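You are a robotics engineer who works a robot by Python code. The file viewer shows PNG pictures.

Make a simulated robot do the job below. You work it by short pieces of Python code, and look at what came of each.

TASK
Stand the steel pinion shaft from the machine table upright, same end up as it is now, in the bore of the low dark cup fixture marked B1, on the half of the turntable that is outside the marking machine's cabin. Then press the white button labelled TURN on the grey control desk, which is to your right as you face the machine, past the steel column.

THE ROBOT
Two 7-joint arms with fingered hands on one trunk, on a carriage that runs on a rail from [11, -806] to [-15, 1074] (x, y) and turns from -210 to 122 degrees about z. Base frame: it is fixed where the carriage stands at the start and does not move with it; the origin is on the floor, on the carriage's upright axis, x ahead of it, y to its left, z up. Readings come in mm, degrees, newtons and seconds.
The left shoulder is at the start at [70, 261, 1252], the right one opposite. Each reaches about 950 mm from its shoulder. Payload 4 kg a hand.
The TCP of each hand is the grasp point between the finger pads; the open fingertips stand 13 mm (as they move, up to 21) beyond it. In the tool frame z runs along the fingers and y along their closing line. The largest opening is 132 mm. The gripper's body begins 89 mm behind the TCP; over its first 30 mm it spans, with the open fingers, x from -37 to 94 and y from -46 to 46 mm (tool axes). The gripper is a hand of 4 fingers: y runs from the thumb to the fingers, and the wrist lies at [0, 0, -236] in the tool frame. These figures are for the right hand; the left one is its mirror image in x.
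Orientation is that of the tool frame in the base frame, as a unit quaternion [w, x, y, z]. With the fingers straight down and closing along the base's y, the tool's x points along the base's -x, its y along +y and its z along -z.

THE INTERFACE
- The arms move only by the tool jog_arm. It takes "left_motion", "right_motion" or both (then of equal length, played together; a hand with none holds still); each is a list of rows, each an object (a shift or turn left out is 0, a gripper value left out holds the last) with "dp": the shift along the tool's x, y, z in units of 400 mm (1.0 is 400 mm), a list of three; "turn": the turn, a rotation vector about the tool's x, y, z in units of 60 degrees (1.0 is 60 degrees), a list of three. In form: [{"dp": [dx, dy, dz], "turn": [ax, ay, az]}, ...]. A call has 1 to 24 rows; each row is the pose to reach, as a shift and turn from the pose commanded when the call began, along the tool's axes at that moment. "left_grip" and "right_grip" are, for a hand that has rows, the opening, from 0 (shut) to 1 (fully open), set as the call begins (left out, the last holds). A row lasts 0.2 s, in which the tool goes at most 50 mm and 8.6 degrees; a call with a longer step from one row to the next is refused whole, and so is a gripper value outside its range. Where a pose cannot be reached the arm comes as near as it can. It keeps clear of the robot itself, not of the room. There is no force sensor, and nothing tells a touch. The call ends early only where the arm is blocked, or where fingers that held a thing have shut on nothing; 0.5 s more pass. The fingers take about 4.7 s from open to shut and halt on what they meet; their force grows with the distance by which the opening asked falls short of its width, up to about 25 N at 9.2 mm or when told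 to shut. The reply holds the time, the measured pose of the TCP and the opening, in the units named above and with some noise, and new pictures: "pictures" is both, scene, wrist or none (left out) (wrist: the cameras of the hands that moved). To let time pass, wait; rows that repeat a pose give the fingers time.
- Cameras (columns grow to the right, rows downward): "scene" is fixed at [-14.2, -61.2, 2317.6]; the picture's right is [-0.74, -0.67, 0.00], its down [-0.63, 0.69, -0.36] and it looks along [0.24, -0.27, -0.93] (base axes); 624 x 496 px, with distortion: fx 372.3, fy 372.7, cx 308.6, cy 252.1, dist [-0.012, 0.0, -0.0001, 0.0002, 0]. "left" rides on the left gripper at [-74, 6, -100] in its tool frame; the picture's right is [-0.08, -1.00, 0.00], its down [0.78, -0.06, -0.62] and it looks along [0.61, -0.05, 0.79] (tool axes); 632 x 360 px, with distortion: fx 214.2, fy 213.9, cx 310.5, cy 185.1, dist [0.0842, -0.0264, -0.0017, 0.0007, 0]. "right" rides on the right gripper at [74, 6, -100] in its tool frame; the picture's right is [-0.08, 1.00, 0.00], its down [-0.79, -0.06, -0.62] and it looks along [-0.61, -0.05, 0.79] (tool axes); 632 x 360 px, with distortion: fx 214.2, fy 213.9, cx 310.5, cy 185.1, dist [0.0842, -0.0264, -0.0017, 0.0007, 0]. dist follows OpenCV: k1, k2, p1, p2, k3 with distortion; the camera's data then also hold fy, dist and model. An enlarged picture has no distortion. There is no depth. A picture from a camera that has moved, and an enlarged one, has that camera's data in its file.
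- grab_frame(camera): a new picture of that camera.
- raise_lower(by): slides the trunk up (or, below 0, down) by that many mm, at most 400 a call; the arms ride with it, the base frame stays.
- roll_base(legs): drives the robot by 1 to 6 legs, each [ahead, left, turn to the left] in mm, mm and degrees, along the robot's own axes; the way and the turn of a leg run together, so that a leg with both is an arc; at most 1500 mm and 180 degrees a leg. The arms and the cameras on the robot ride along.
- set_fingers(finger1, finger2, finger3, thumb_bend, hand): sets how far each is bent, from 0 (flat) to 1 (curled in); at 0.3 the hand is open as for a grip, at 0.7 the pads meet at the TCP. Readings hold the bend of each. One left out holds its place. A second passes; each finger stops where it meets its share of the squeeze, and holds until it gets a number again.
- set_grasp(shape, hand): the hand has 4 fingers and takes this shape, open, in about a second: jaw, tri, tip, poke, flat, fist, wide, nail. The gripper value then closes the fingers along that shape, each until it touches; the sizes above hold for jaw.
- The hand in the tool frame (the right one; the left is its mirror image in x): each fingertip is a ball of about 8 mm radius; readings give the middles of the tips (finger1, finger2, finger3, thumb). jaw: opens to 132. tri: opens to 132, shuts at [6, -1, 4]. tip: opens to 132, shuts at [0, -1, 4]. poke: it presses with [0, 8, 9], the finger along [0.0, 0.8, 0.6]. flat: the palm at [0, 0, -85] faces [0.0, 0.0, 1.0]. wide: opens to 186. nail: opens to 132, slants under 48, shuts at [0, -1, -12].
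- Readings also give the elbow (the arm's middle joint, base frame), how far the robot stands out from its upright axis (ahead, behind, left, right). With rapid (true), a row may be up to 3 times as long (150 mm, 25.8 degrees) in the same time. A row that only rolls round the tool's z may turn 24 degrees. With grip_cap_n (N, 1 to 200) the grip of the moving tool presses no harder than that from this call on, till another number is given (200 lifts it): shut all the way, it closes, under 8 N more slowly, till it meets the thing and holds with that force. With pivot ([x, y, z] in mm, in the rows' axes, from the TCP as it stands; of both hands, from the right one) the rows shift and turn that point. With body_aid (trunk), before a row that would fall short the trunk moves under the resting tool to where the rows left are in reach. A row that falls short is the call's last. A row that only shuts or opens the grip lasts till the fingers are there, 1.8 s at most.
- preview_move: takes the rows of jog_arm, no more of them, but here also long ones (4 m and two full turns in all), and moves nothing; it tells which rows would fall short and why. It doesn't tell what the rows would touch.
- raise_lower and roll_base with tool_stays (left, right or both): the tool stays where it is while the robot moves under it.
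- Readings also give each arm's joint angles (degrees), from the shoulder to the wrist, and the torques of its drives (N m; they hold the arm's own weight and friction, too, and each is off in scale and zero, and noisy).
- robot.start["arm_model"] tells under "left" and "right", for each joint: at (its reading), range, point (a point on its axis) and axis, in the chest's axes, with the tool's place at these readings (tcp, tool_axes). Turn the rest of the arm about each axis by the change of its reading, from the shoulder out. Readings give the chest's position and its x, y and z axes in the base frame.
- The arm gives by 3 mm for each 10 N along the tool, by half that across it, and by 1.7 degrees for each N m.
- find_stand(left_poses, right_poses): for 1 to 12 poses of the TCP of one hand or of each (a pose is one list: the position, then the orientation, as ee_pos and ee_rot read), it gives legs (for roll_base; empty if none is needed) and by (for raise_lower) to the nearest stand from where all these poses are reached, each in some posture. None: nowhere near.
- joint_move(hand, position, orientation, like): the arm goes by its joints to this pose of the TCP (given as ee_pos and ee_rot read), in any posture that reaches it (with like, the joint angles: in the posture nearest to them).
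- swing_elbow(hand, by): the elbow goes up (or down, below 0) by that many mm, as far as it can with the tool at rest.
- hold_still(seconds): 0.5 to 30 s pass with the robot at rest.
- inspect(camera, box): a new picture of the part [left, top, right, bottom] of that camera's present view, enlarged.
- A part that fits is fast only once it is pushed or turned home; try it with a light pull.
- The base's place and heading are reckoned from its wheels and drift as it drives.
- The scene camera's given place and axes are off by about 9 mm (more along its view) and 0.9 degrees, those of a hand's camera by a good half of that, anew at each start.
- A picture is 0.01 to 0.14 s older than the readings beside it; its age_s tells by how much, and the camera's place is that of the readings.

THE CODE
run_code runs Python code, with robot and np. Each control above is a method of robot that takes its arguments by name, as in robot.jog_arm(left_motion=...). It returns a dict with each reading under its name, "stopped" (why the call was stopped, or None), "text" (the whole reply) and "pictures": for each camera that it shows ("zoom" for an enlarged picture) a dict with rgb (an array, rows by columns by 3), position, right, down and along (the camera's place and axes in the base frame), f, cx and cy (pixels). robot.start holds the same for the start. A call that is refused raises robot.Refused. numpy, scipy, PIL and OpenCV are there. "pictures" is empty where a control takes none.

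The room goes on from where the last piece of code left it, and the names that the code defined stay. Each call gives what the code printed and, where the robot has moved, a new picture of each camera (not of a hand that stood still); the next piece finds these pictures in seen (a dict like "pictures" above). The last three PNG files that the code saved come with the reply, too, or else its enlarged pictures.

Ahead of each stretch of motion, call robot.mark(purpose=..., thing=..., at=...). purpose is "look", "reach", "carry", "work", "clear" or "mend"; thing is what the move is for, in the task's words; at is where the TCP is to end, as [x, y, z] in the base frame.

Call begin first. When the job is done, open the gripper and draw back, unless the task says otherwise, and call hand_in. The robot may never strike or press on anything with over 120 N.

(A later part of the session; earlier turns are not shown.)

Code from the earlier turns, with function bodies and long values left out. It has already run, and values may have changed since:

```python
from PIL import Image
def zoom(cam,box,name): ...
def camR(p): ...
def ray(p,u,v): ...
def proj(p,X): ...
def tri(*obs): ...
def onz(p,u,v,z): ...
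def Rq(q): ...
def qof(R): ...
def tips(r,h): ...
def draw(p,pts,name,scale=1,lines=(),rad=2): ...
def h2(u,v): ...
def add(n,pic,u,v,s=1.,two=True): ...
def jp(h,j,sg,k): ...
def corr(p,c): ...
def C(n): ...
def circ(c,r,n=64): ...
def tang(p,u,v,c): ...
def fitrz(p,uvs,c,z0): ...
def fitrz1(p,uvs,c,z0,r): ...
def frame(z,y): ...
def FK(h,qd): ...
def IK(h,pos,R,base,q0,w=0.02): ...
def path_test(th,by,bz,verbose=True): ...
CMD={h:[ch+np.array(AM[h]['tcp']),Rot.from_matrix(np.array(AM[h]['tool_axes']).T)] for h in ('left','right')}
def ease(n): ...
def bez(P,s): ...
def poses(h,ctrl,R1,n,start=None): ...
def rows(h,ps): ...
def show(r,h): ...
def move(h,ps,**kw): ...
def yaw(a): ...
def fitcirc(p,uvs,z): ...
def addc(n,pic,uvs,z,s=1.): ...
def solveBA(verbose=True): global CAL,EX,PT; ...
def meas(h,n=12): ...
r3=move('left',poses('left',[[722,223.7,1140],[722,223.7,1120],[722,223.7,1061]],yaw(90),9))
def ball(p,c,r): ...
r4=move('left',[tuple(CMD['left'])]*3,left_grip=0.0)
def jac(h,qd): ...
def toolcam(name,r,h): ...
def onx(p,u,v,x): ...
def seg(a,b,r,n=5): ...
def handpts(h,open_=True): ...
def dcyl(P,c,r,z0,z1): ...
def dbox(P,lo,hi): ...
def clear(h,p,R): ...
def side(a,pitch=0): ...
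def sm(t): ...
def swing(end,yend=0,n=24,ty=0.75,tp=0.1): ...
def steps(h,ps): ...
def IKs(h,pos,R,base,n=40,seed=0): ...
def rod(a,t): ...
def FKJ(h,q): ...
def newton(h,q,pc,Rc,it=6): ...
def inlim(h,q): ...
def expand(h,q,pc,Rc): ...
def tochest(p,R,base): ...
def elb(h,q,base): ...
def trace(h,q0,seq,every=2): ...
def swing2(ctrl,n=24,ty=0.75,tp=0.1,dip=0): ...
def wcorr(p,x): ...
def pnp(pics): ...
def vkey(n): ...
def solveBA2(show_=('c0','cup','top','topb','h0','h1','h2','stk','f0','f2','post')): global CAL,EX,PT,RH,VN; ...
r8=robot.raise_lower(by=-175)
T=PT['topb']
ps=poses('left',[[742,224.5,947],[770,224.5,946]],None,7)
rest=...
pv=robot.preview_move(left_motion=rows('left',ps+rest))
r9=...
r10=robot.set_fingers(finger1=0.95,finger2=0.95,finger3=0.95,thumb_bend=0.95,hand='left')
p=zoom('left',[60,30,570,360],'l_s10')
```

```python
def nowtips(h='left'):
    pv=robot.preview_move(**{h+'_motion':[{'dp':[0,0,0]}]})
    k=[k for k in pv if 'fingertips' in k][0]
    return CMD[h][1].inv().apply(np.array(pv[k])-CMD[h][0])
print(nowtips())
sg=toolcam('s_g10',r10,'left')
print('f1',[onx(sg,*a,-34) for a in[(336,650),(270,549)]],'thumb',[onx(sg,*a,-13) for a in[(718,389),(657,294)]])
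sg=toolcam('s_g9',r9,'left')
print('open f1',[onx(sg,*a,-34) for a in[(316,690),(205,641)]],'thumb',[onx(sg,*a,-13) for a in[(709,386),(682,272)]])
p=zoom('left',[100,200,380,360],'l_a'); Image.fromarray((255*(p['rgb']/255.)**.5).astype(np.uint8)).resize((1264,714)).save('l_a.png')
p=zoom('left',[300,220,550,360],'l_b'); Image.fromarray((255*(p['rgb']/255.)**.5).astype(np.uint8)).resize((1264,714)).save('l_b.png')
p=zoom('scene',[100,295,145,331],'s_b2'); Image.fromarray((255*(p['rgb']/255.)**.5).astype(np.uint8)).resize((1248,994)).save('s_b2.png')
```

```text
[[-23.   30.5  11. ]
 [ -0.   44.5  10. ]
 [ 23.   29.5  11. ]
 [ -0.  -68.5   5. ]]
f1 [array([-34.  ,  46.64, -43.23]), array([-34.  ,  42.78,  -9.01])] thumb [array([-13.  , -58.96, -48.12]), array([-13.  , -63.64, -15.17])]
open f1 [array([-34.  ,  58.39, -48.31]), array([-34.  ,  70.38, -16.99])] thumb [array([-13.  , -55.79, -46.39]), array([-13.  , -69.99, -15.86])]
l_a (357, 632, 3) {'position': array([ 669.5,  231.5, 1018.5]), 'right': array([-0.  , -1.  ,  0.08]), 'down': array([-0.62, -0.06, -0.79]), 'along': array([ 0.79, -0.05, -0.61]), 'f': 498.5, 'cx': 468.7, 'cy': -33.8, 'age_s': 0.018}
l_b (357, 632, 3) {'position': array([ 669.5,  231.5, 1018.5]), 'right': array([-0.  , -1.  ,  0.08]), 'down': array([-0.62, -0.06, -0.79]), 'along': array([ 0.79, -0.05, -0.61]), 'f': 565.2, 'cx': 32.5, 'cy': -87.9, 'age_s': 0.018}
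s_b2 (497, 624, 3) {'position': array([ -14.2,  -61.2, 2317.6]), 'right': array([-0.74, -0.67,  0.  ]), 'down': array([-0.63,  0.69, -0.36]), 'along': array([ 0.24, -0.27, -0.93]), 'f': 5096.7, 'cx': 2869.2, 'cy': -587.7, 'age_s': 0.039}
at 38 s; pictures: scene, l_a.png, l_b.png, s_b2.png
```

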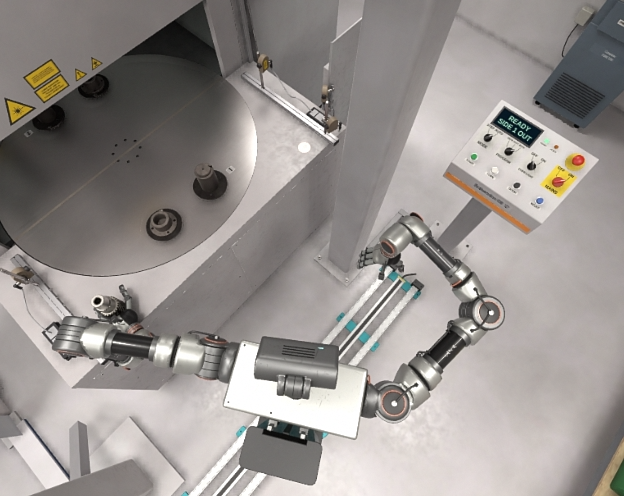

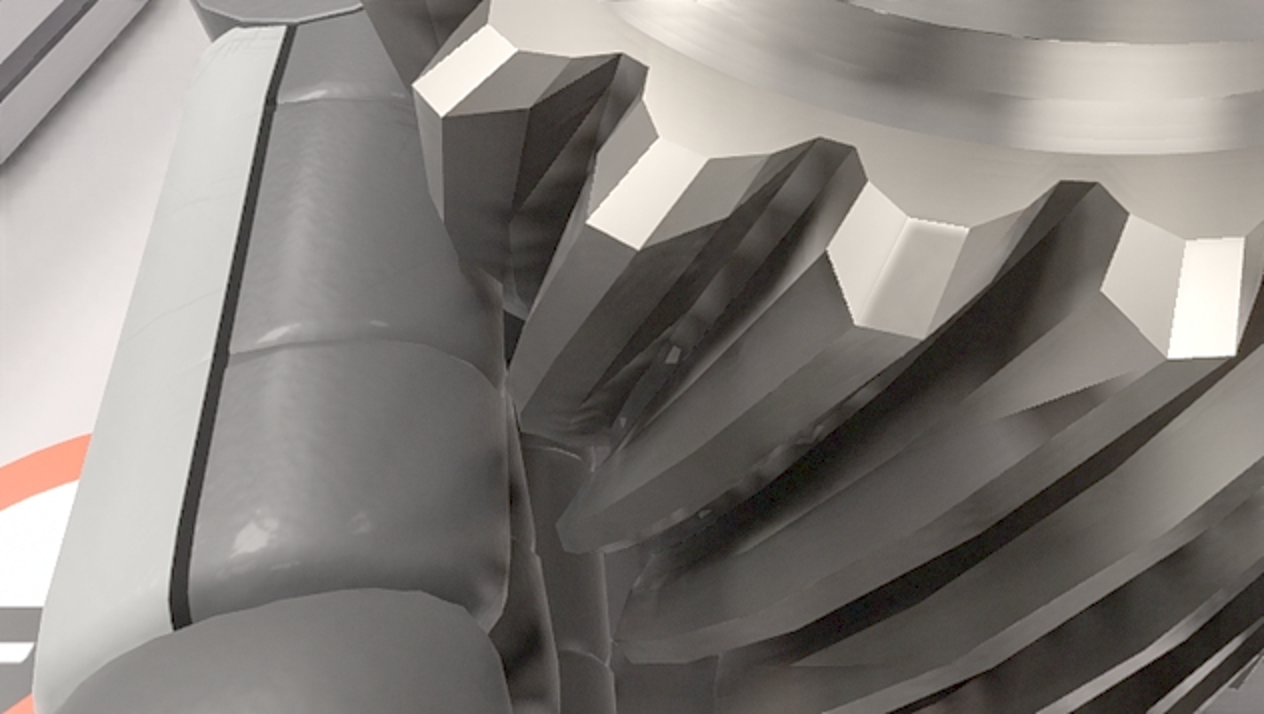

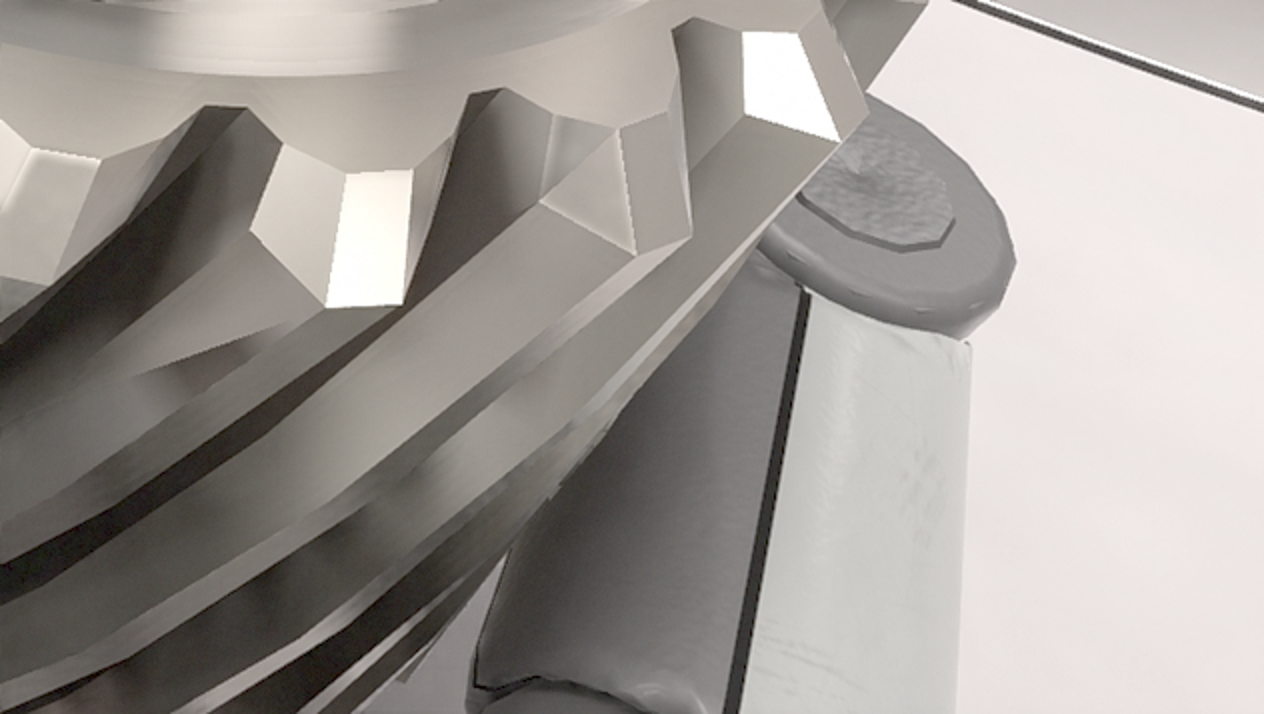

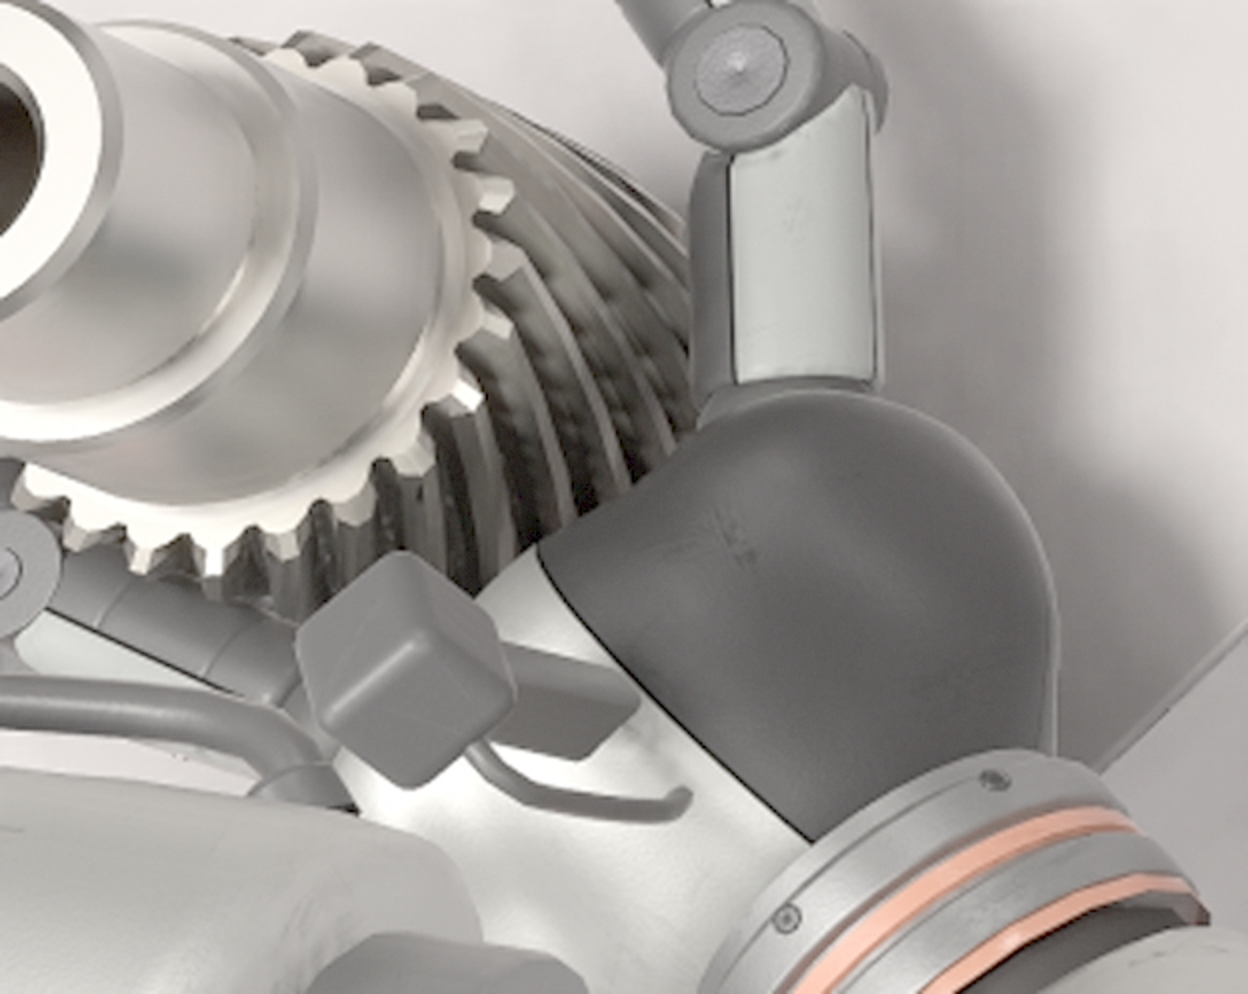

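```python
la=toolcam('l_a',r10,'left');lb=toolcam('l_b',r10,'left')
c0=Rq(r10['left_ee_rot']).inv().apply(np.r_[T[:2],946]-[769.5,225.3,946]);print('axis in tool',c0,la['position'])
for n,cam,x,uvs in[('f1',la,-23,[(507,590),(505,400),(445,230)]),('f2',la,0,[(557,690),(540,560),(520,430)]),('f3',la,23,[(614,700),(605,560),(592,460)]),('th',lb,0,[(470,680),(510,550)])]:
    for uv in uvs:
        X=onx(cam,*uv,x);print(n,X,round(np.linalg.norm(X[1:]-c0[1:]),1))
def hitcyl(cam,uv,c,r):
    o,d=ray(cam,*h2(*uv));a=d[1:]@d[1:];b=2*d[1:]@(o[1:]-c[1:]);cc=(o[1:]-c[1:])@(o[1:]-c[1:])-r*r
    return o+d*(-b-np.sqrt(max(b*b-4*a*cc,0)))/2/a
for uv in[(524,425),(566,548),(618,652)]: 
    X=onx(la,*uv,9.5);print('tooth end',X,round(np.linalg.norm(X[1:]-c0[1:]),1))
```

```text
axis in tool [  0.    -1.02 -45.83] [-78.32   5.29 -98.33]
f1 [-23.    21.73 -80.11] 41.1
f1 [-23.    24.88 -71.02] 36.1
f1 [-23.    32.13 -60.46] 36.2
f2 [  0.    23.62 -77.99] 40.5
f2 [  0.    26.95 -70.66] 37.4
f2 [  0.    31.15 -61.91] 36.0
f3 [ 23.    24.24 -72.6 ] 36.8
f3 [ 23.    27.61 -62.39] 33.1
f3 [ 23.    31.08 -53.81] 33.1
th [  0.   -24.39 -76.91] 38.9
th [  0.   -28.98 -69.99] 37.0
tooth end [  9.5   34.09 -57.06] 36.9
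tooth end [  9.5   27.85 -66.42] 35.5
tooth end [  9.5   22.15 -73.16] 35.8
at 38 s; pictures: none, as the robot has not moved
```

```python
a=np.array([767,224.8,944.5]);R_=CMD['left'][1]
r11=move('left',[(a,R_)]*4,left_grip=0.0)
p=zoom('scene',[80,270,160,340],'s_g11'); draw(p,[],'s_g11',2)
p=zoom('left',[100,200,380,360],'l_a'); Image.fromarray((255*(p['rgb']/255.)**.5).astype(np.uint8)).resize((1264,714)).save('l_a.png')
```

```text
t 39.2 stopped None
  left ee_pos [767.1, 226.6, 943.6]
  left ee_rot [0.707, 0.002, 0.708, -0.005]
  left width 44.1
  left bend [0.65, 0.5, 0.71, 0.51]
  left fingertips [[-23.2, 15.2, 6.1], [-0.1, 41.9, 4.5], [23.5, 3.9, 4.8], [0.9, -42.2, 3.8]]
  left joint angles [16.0, 106.0, -112.0, 113.9, -36.8, -99.9, -90.7]
  left joint torques [1.33, 17.27, 0.67, -0.68, -0.97, -1.02, -0.21]
  left elbow [566.6, 278.9, 1275.3]
  cmd [767.  224.8 944.5] tool z [100.    -0.99  -0.14] base [-1.8, -1.1, -60.1] [-0.7, 0.2, 1205.2]
s_g11 (497, 624, 3) {'position': array([ -14.2,  -61.2, 2317.6]), 'right': array([-0.74, -0.67,  0.  ]), 'down': array([-0.63,  0.69, -0.36]), 'along': array([ 0.24, -0.27, -0.93]), 'f': 2627.1, 'cx': 1648.2, 'cy': -126.4, 'age_s': 0.041}
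l_a (357, 632, 3) {'position': array([ 664.9,  232.9, 1017.7]), 'right': array([-0.01, -1.  ,  0.08]), 'down': array([-0.62, -0.06, -0.78]), 'along': array([ 0.79, -0.06, -0.62]), 'f': 498.5, 'cx': 468.7, 'cy': -33.8, 'age_s': 0.021}
at 40 s; pictures: scene, left, s_g11.png, l_a.png
```

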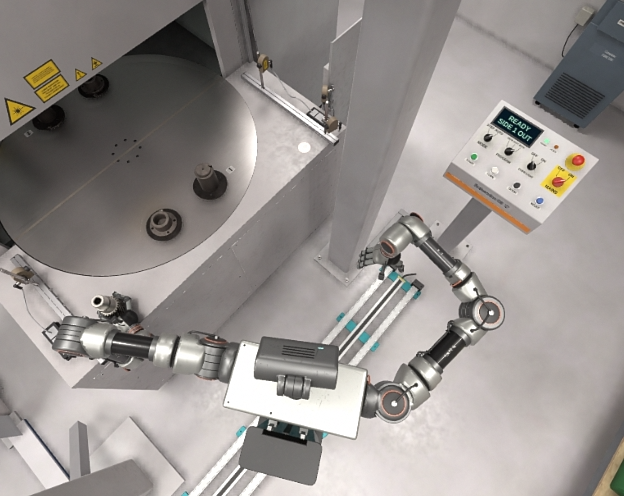

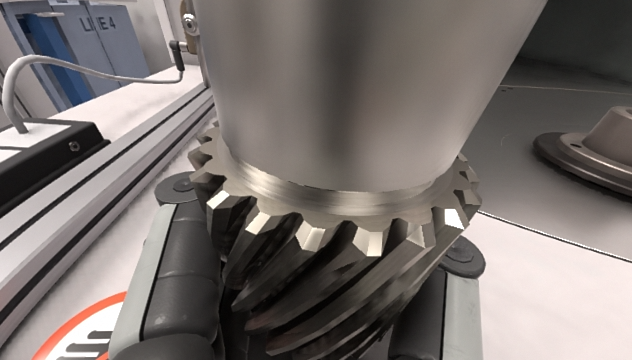

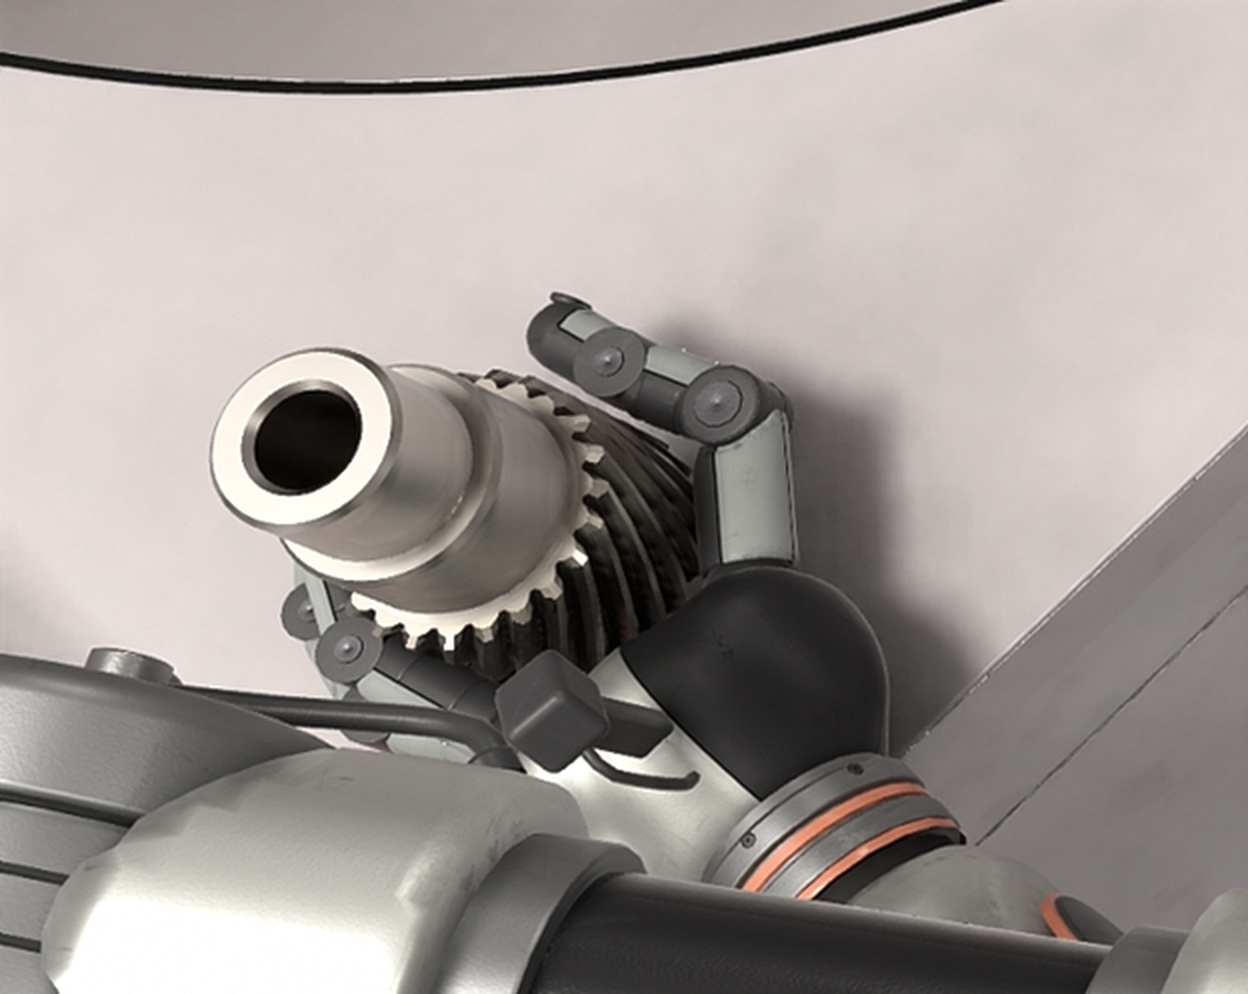

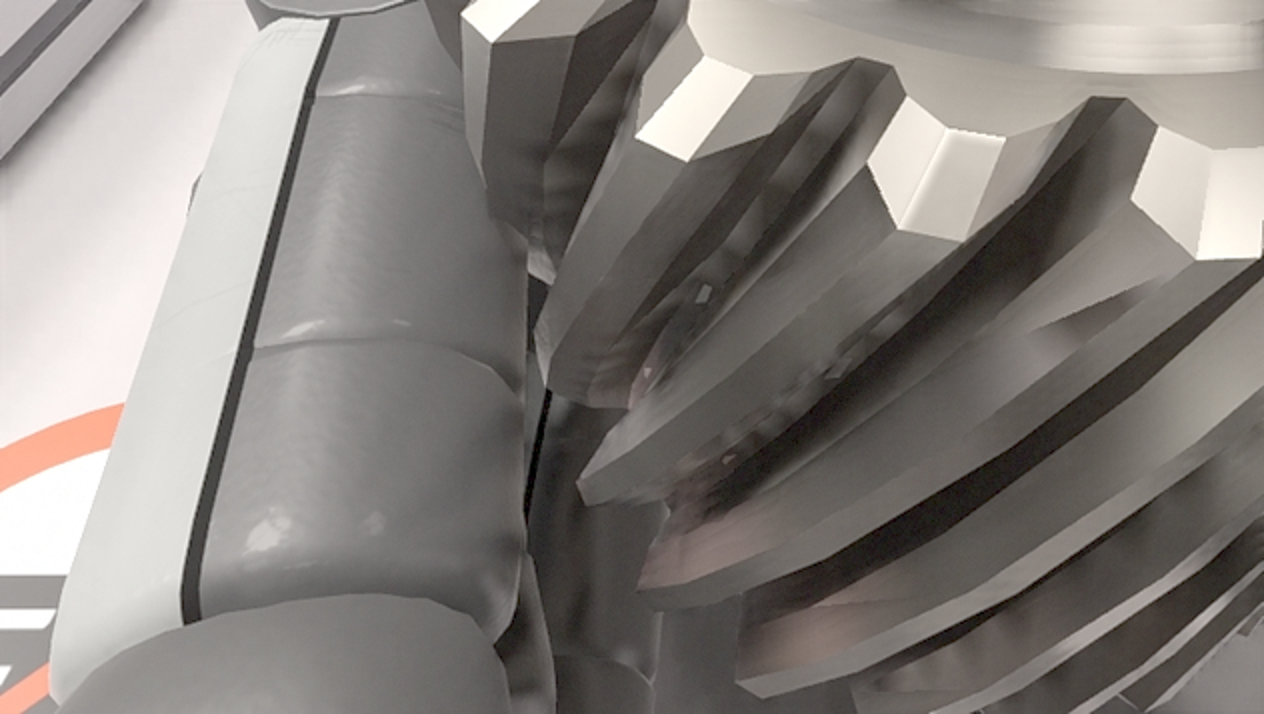

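```python
print(nowtips())
r12=robot.hold_still(seconds=0.6);show(r12,'left')
p=zoom('scene',[80,270,160,340],'s_g12'); draw(p,[],'s_g12',2)
p=zoom('left',[60,30,570,360],'l_s12'); draw(p,[],'l_s12',2)
```

```text
[[-22.5  15.2   6. ]
 [  0.5  32.2   5. ]
 [ 23.5   3.2   5. ]
 [  0.5 -34.8   4. ]]
t 40.4 stopped None
  left ee_pos [767.1, 226.4, 943.6]
  left ee_rot [0.707, 0.003, 0.707, -0.005]
  left width 29.6
  left bend [0.64, 0.6, 0.71, 0.56]
  left fingertips [[-23.0, 17.1, 6.0], [-0.2, 25.5, 4.0], [23.5, 3.9, 4.8], [-0.3, -32.6, 3.4]]
  left joint angles [16.0, 105.9, -112.0, 113.9, -36.8, -99.9, -90.8]
  left joint torques [0.9, 17.75, 0.53, -0.83, -0.86, -0.98, -0.21]
  left elbow [566.6, 278.9, 1275.3]
  cmd [767.  224.8 944.5] tool z [99.99 -1.13  0.  ] base [-1.8, -1.1, -60.1] [-0.7, 0.1, 1205.2]
s_g12 (497, 624, 3) {'position': array([ -14.2,  -61.2, 2317.6]), 'right': array([-0.74, -0.67,  0.  ]), 'down': array([-0.63,  0.69, -0.36]), 'along': array([ 0.24, -0.27, -0.93]), 'f': 2627.1, 'cx': 1648.2, 'cy': -126.4, 'age_s': 0.042}
l_s12 (357, 632, 3) {'position': array([ 664.9,  232.7, 1017.7]), 'right': array([-0.01, -1.  ,  0.08]), 'down': array([-0.62, -0.06, -0.78]), 'along': array([ 0.79, -0.06, -0.62]), 'f': 240.6, 'cx': 311.7, 'cy': 167.9, 'age_s': 0.021}
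at 40 s; pictures: scene, left, s_g12.png, l_s12.png
```

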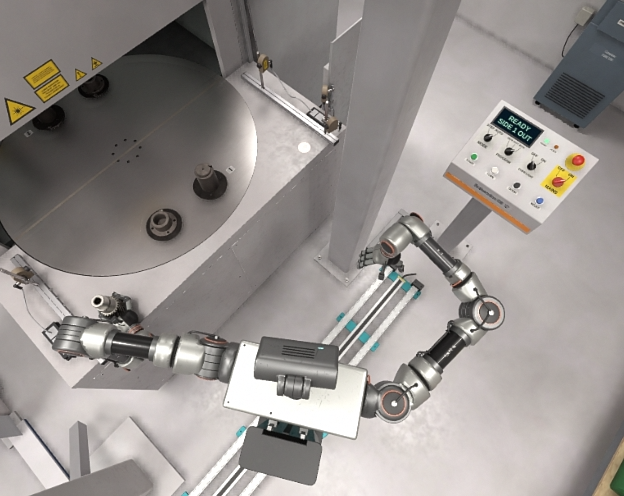

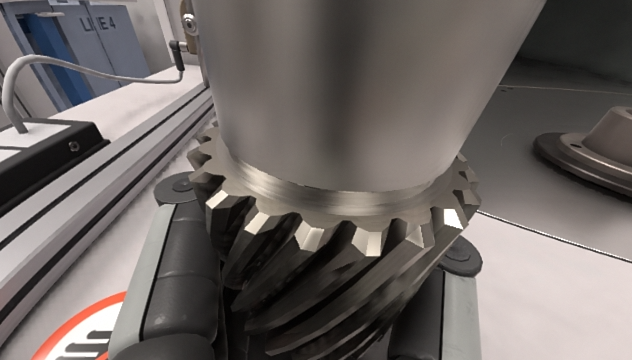

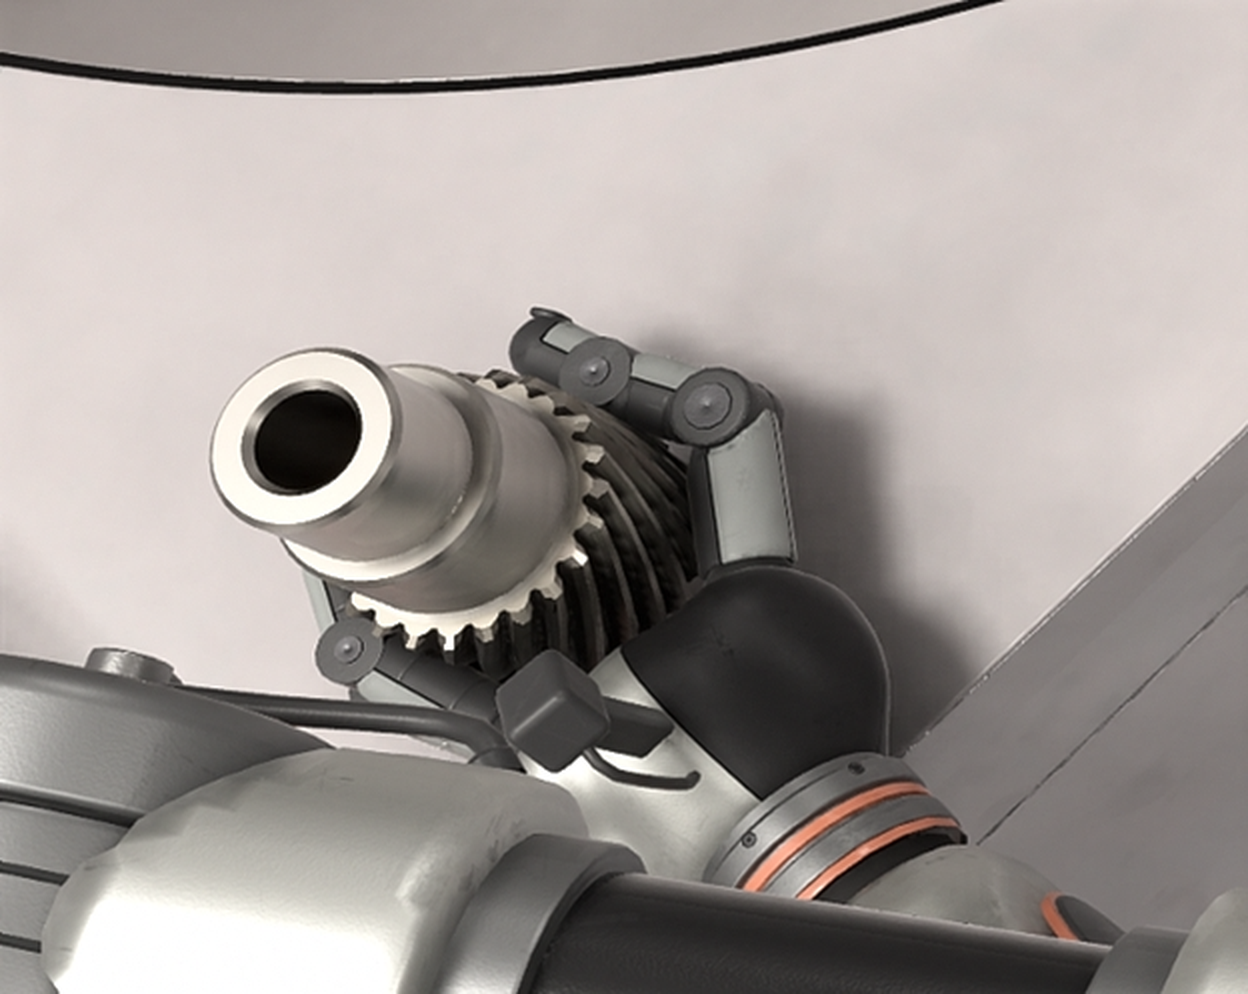

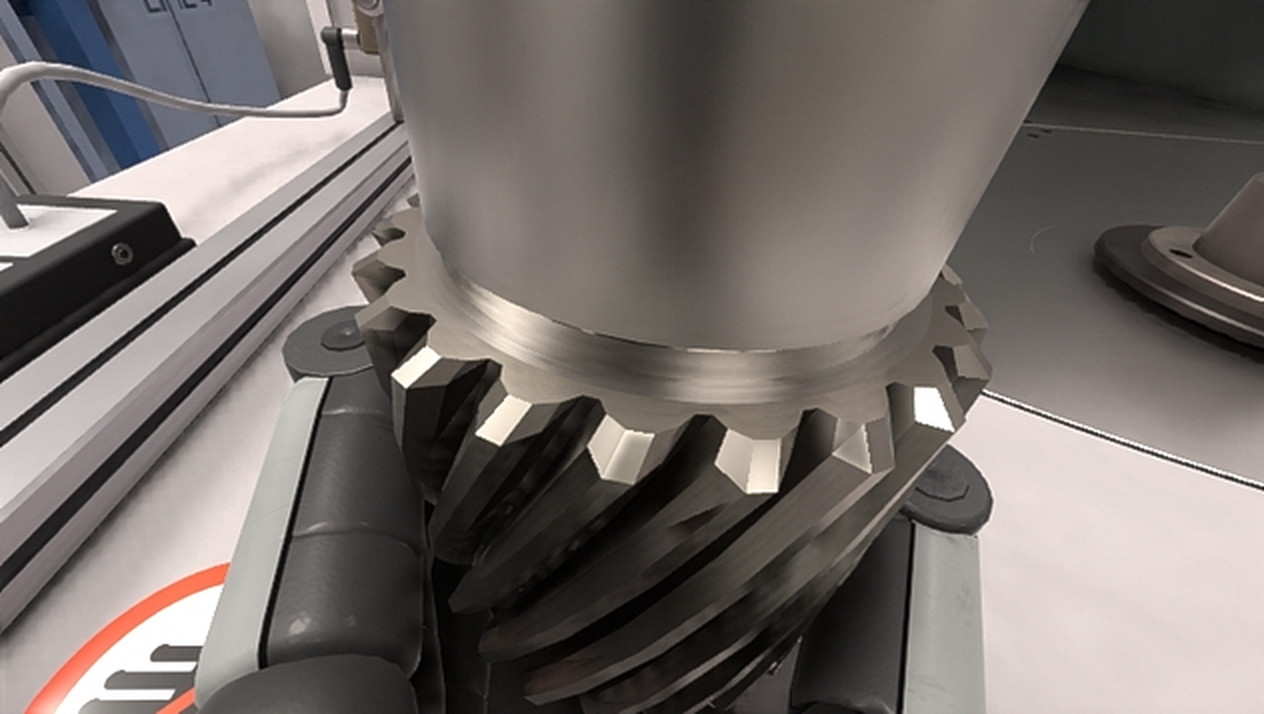

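```python
r13=robot.set_fingers(finger3=0.9,hand='left');show(r13,'left')
p=zoom('scene',[80,270,160,340],'s_g13'); draw(p,[],'s_g13',2)
p=zoom('left',[60,30,570,360],'l_s13'); draw(p,[],'l_s13',2)
p=zoom('left',[100,200,380,360],'l_a'); Image.fromarray((255*(p['rgb']/255.)**.5).astype(np.uint8)).resize((1264,714)).save('l_a.png')
print(nowtips())
```

```text
t 41.3 stopped None
  left ee_pos [767.5, 226.8, 943.6]
  left ee_rot [0.707, 0.003, 0.707, -0.003]
  left width 39.9
  left bend [0.65, 0.62, 0.79, 0.56]
  left fingertips [[-23.0, 17.1, 6.0], [0.4, 20.2, 5.6], [22.5, -8.4, -5.3], [-0.3, -32.6, 3.4]]
  left joint angles [16.0, 105.9, -112.0, 113.9, -36.7, -99.9, -90.8]
  left joint torques [0.78, 16.8, 0.54, -0.59, -1.24, -0.96, -0.11]
  left elbow [562.2, 279.2, 1272.7]
  cmd [767.  224.8 944.5] tool z [100.    -0.85  -0.  ] base [-1.8, -1.1, -60.1] [-0.6, 0.2, 1205.2]
s_g13 (497, 624, 3) {'position': array([ -14.2,  -61.2, 2317.6]), 'right': array([-0.74, -0.67,  0.  ]), 'down': array([-0.63,  0.69, -0.36]), 'along': array([ 0.24, -0.27, -0.93]), 'f': 2627.1, 'cx': 1648.2, 'cy': -126.4, 'age_s': 0.027}
l_s13 (357, 632, 3) {'position': array([ 665.2,  232.9, 1017.6]), 'right': array([-0.01, -1.  ,  0.08]), 'down': array([-0.62, -0.06, -0.78]), 'along': array([ 0.79, -0.06, -0.61]), 'f': 240.6, 'cx': 311.7, 'cy': 167.9, 'age_s': 0.039}
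l_a (357, 632, 3) {'position': array([ 665.2,  232.9, 1017.6]), 'right': array([-0.01, -1.  ,  0.08]), 'down': array([-0.62, -0.06, -0.78]), 'along': array([ 0.79, -0.06, -0.61]), 'f': 498.5, 'cx': 468.7, 'cy': -33.8, 'age_s': 0.039}
[[-22.5  16.2   6. ]
 [  0.5  19.2   5. ]
 [ 23.5  -9.8  -5. ]
 [  0.5 -33.8   4. ]]
at 41 s; pictures: scene, left, s_g13.png, l_s13.png, l_a.png
```

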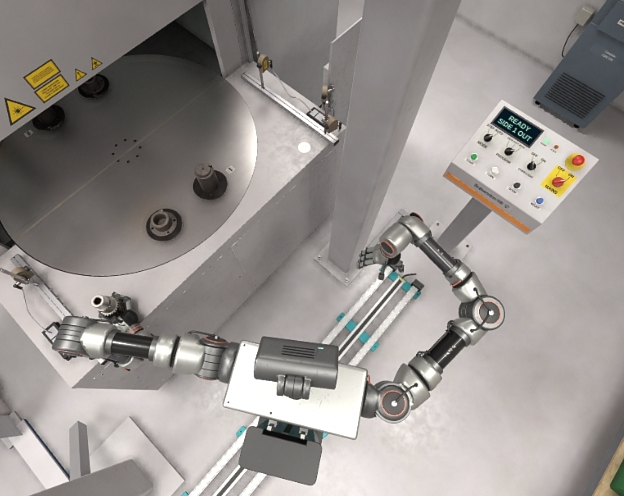

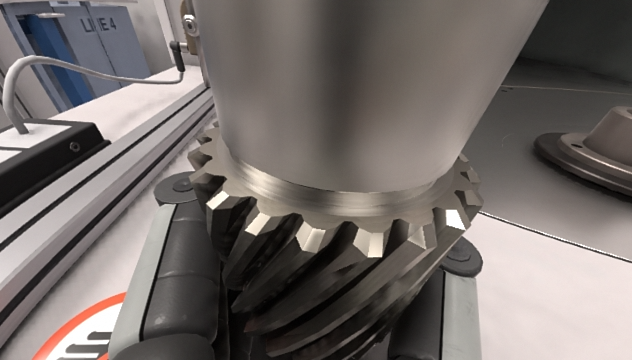

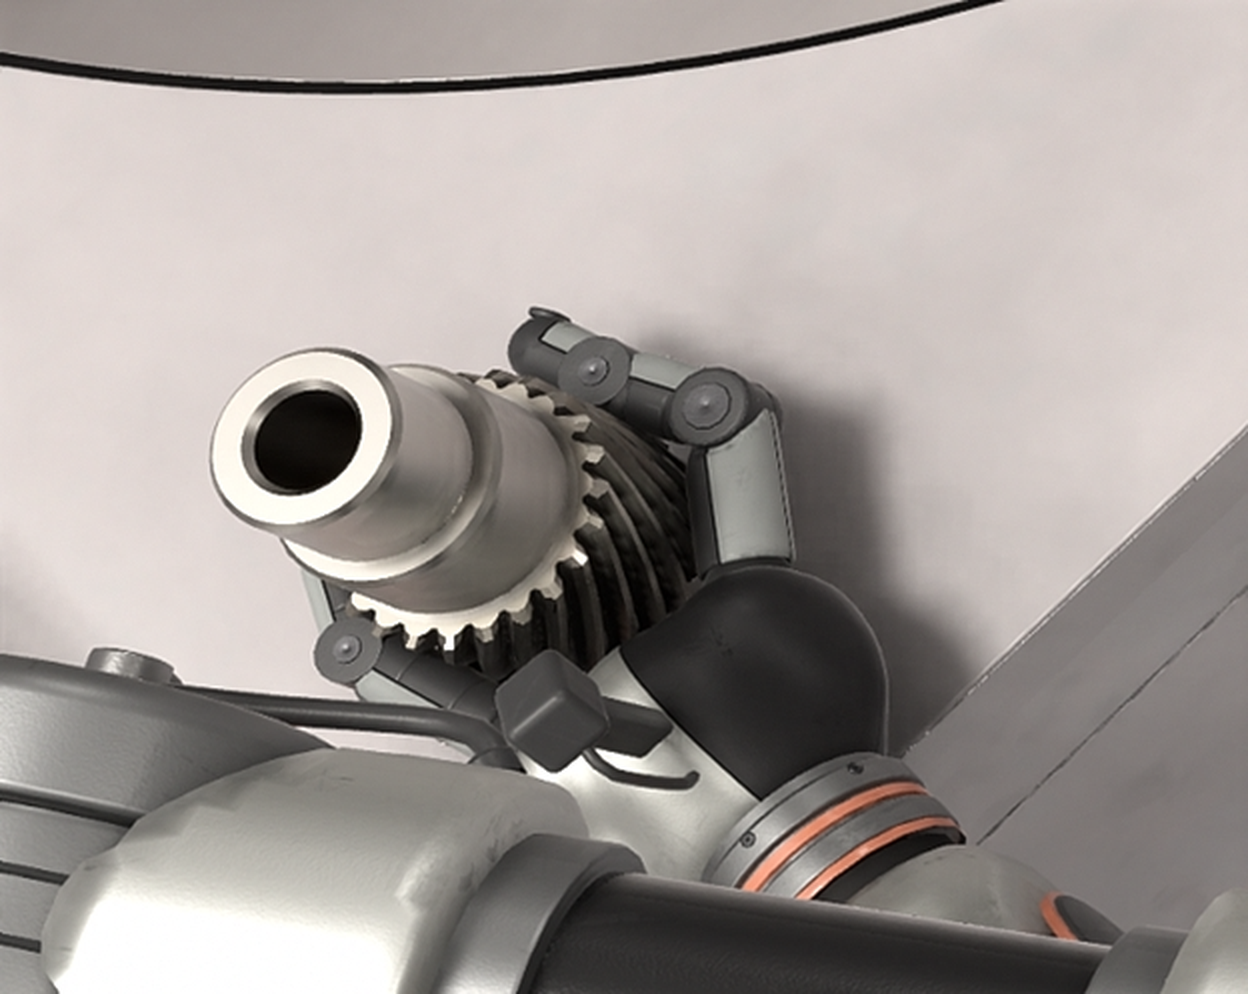

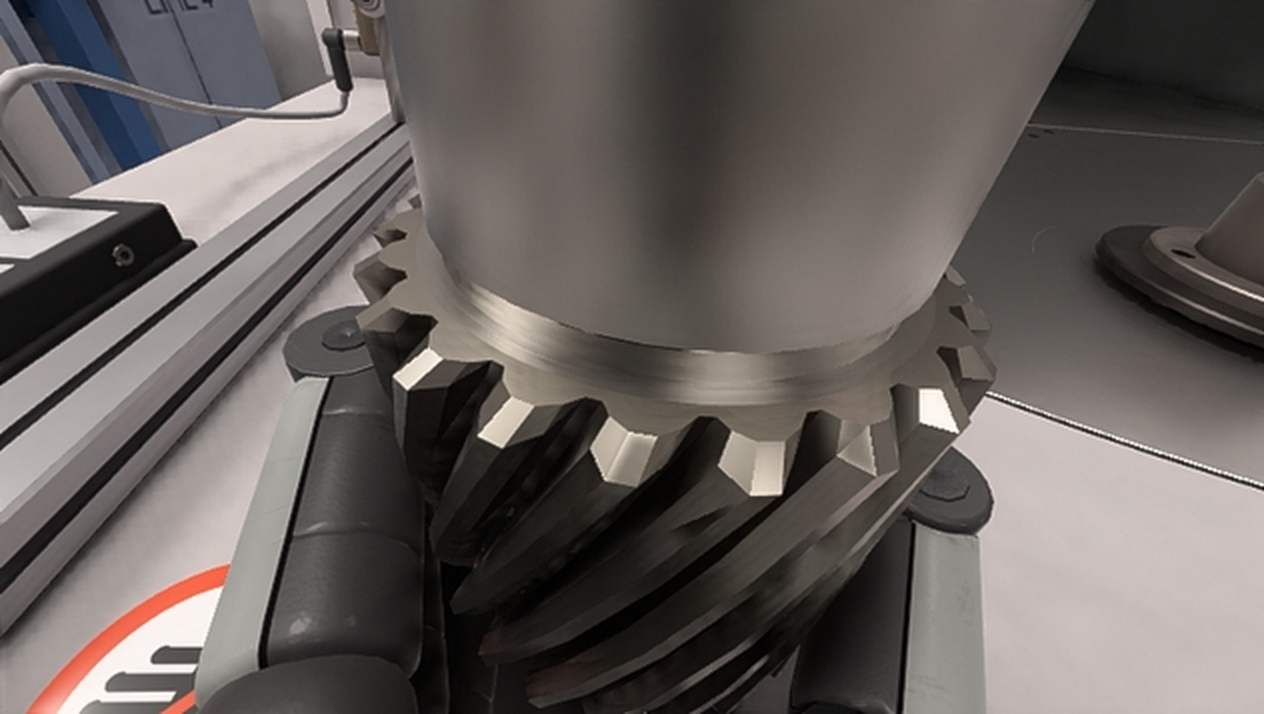

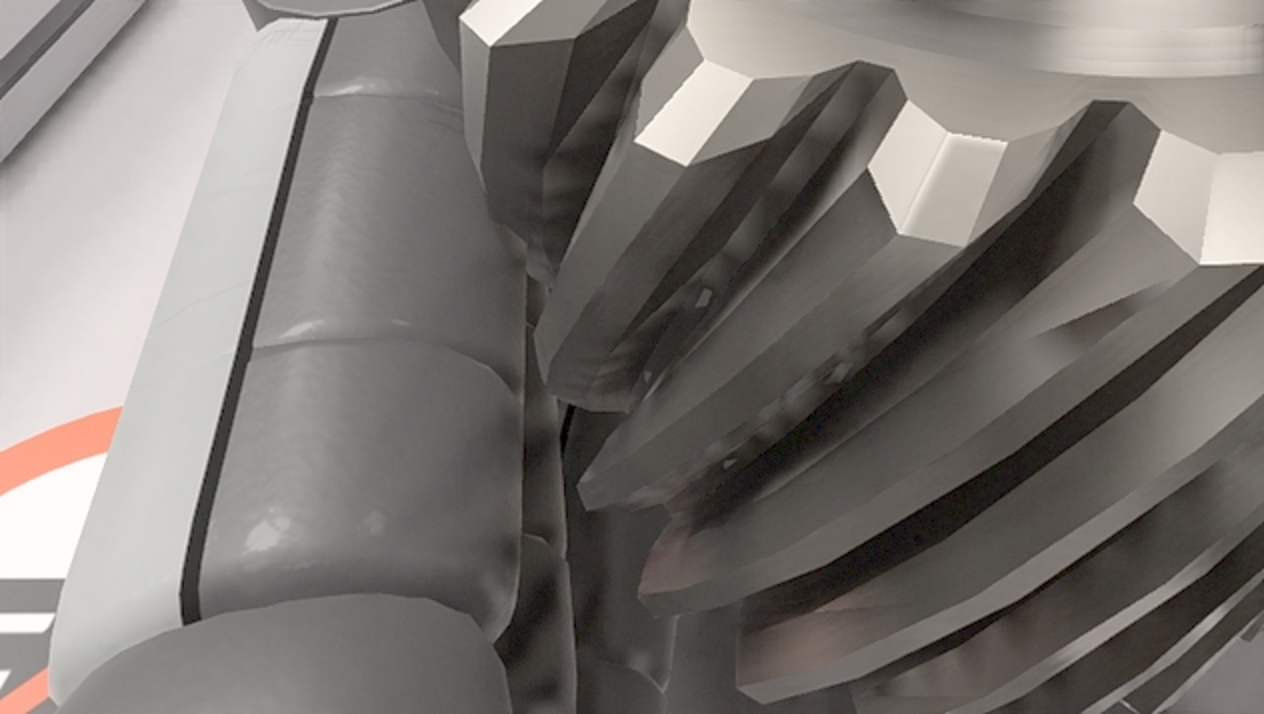

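```python
robot.mark(purpose='carry',thing='steel pinion shaft',at=[922,-139,990])
r14=move('left',poses('left',[[767,225.5,960.5]],None,6))
p=zoom('scene',[80,270,160,340],'s_g14'); draw(p,[],'s_g14',2)
p=zoom('left',[60,30,570,360],'l_s14'); draw(p,[],'l_s14',2)
```

```text
t 42.8 stopped None
  left ee_pos [766.7, 223.7, 955.2]
  left ee_rot [0.712, -0.002, 0.702, -0.004]
  left width 38.7
  left bend [0.66, 0.62, 0.81, 0.56]
  left fingertips [[-22.8, 15.5, 5.3], [0.4, 20.2, 5.6], [23.5, -11.0, -9.0], [-0.3, -32.6, 3.4]]
  left joint angles [16.0, 107.4, -111.5, 115.3, -36.9, -100.5, -91.1]
  left joint torques [2.5, 29.88, 2.29, -4.92, -0.31, -5.09, -0.16]
  left elbow [562.1, 280.6, 1283.0]
  cmd [767.  225.5 960.5] tool z [99.99 -0.28  1.42] base [-1.8, -1.2, -60.1] [2.2, 0.4, 1203.9]
s_g14 (497, 624, 3) {'position': array([ -14.2,  -61.2, 2317.6]), 'right': array([-0.74, -0.67,  0.  ]), 'down': array([-0.63,  0.69, -0.36]), 'along': array([ 0.24, -0.27, -0.93]), 'f': 2627.1, 'cx': 1648.2, 'cy': -126.4, 'age_s': 0.029}
l_s14 (357, 632, 3) {'position': array([ 666.4,  232.3, 1026.8]), 'right': array([-0.01, -1.  ,  0.09]), 'down': array([-0.61, -0.06, -0.79]), 'along': array([ 0.8 , -0.06, -0.6 ]), 'f': 240.6, 'cx': 311.7, 'cy': 167.9, 'age_s': 0.041}
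at 43 s; pictures: scene, left, s_g14.png, l_s14.png
```

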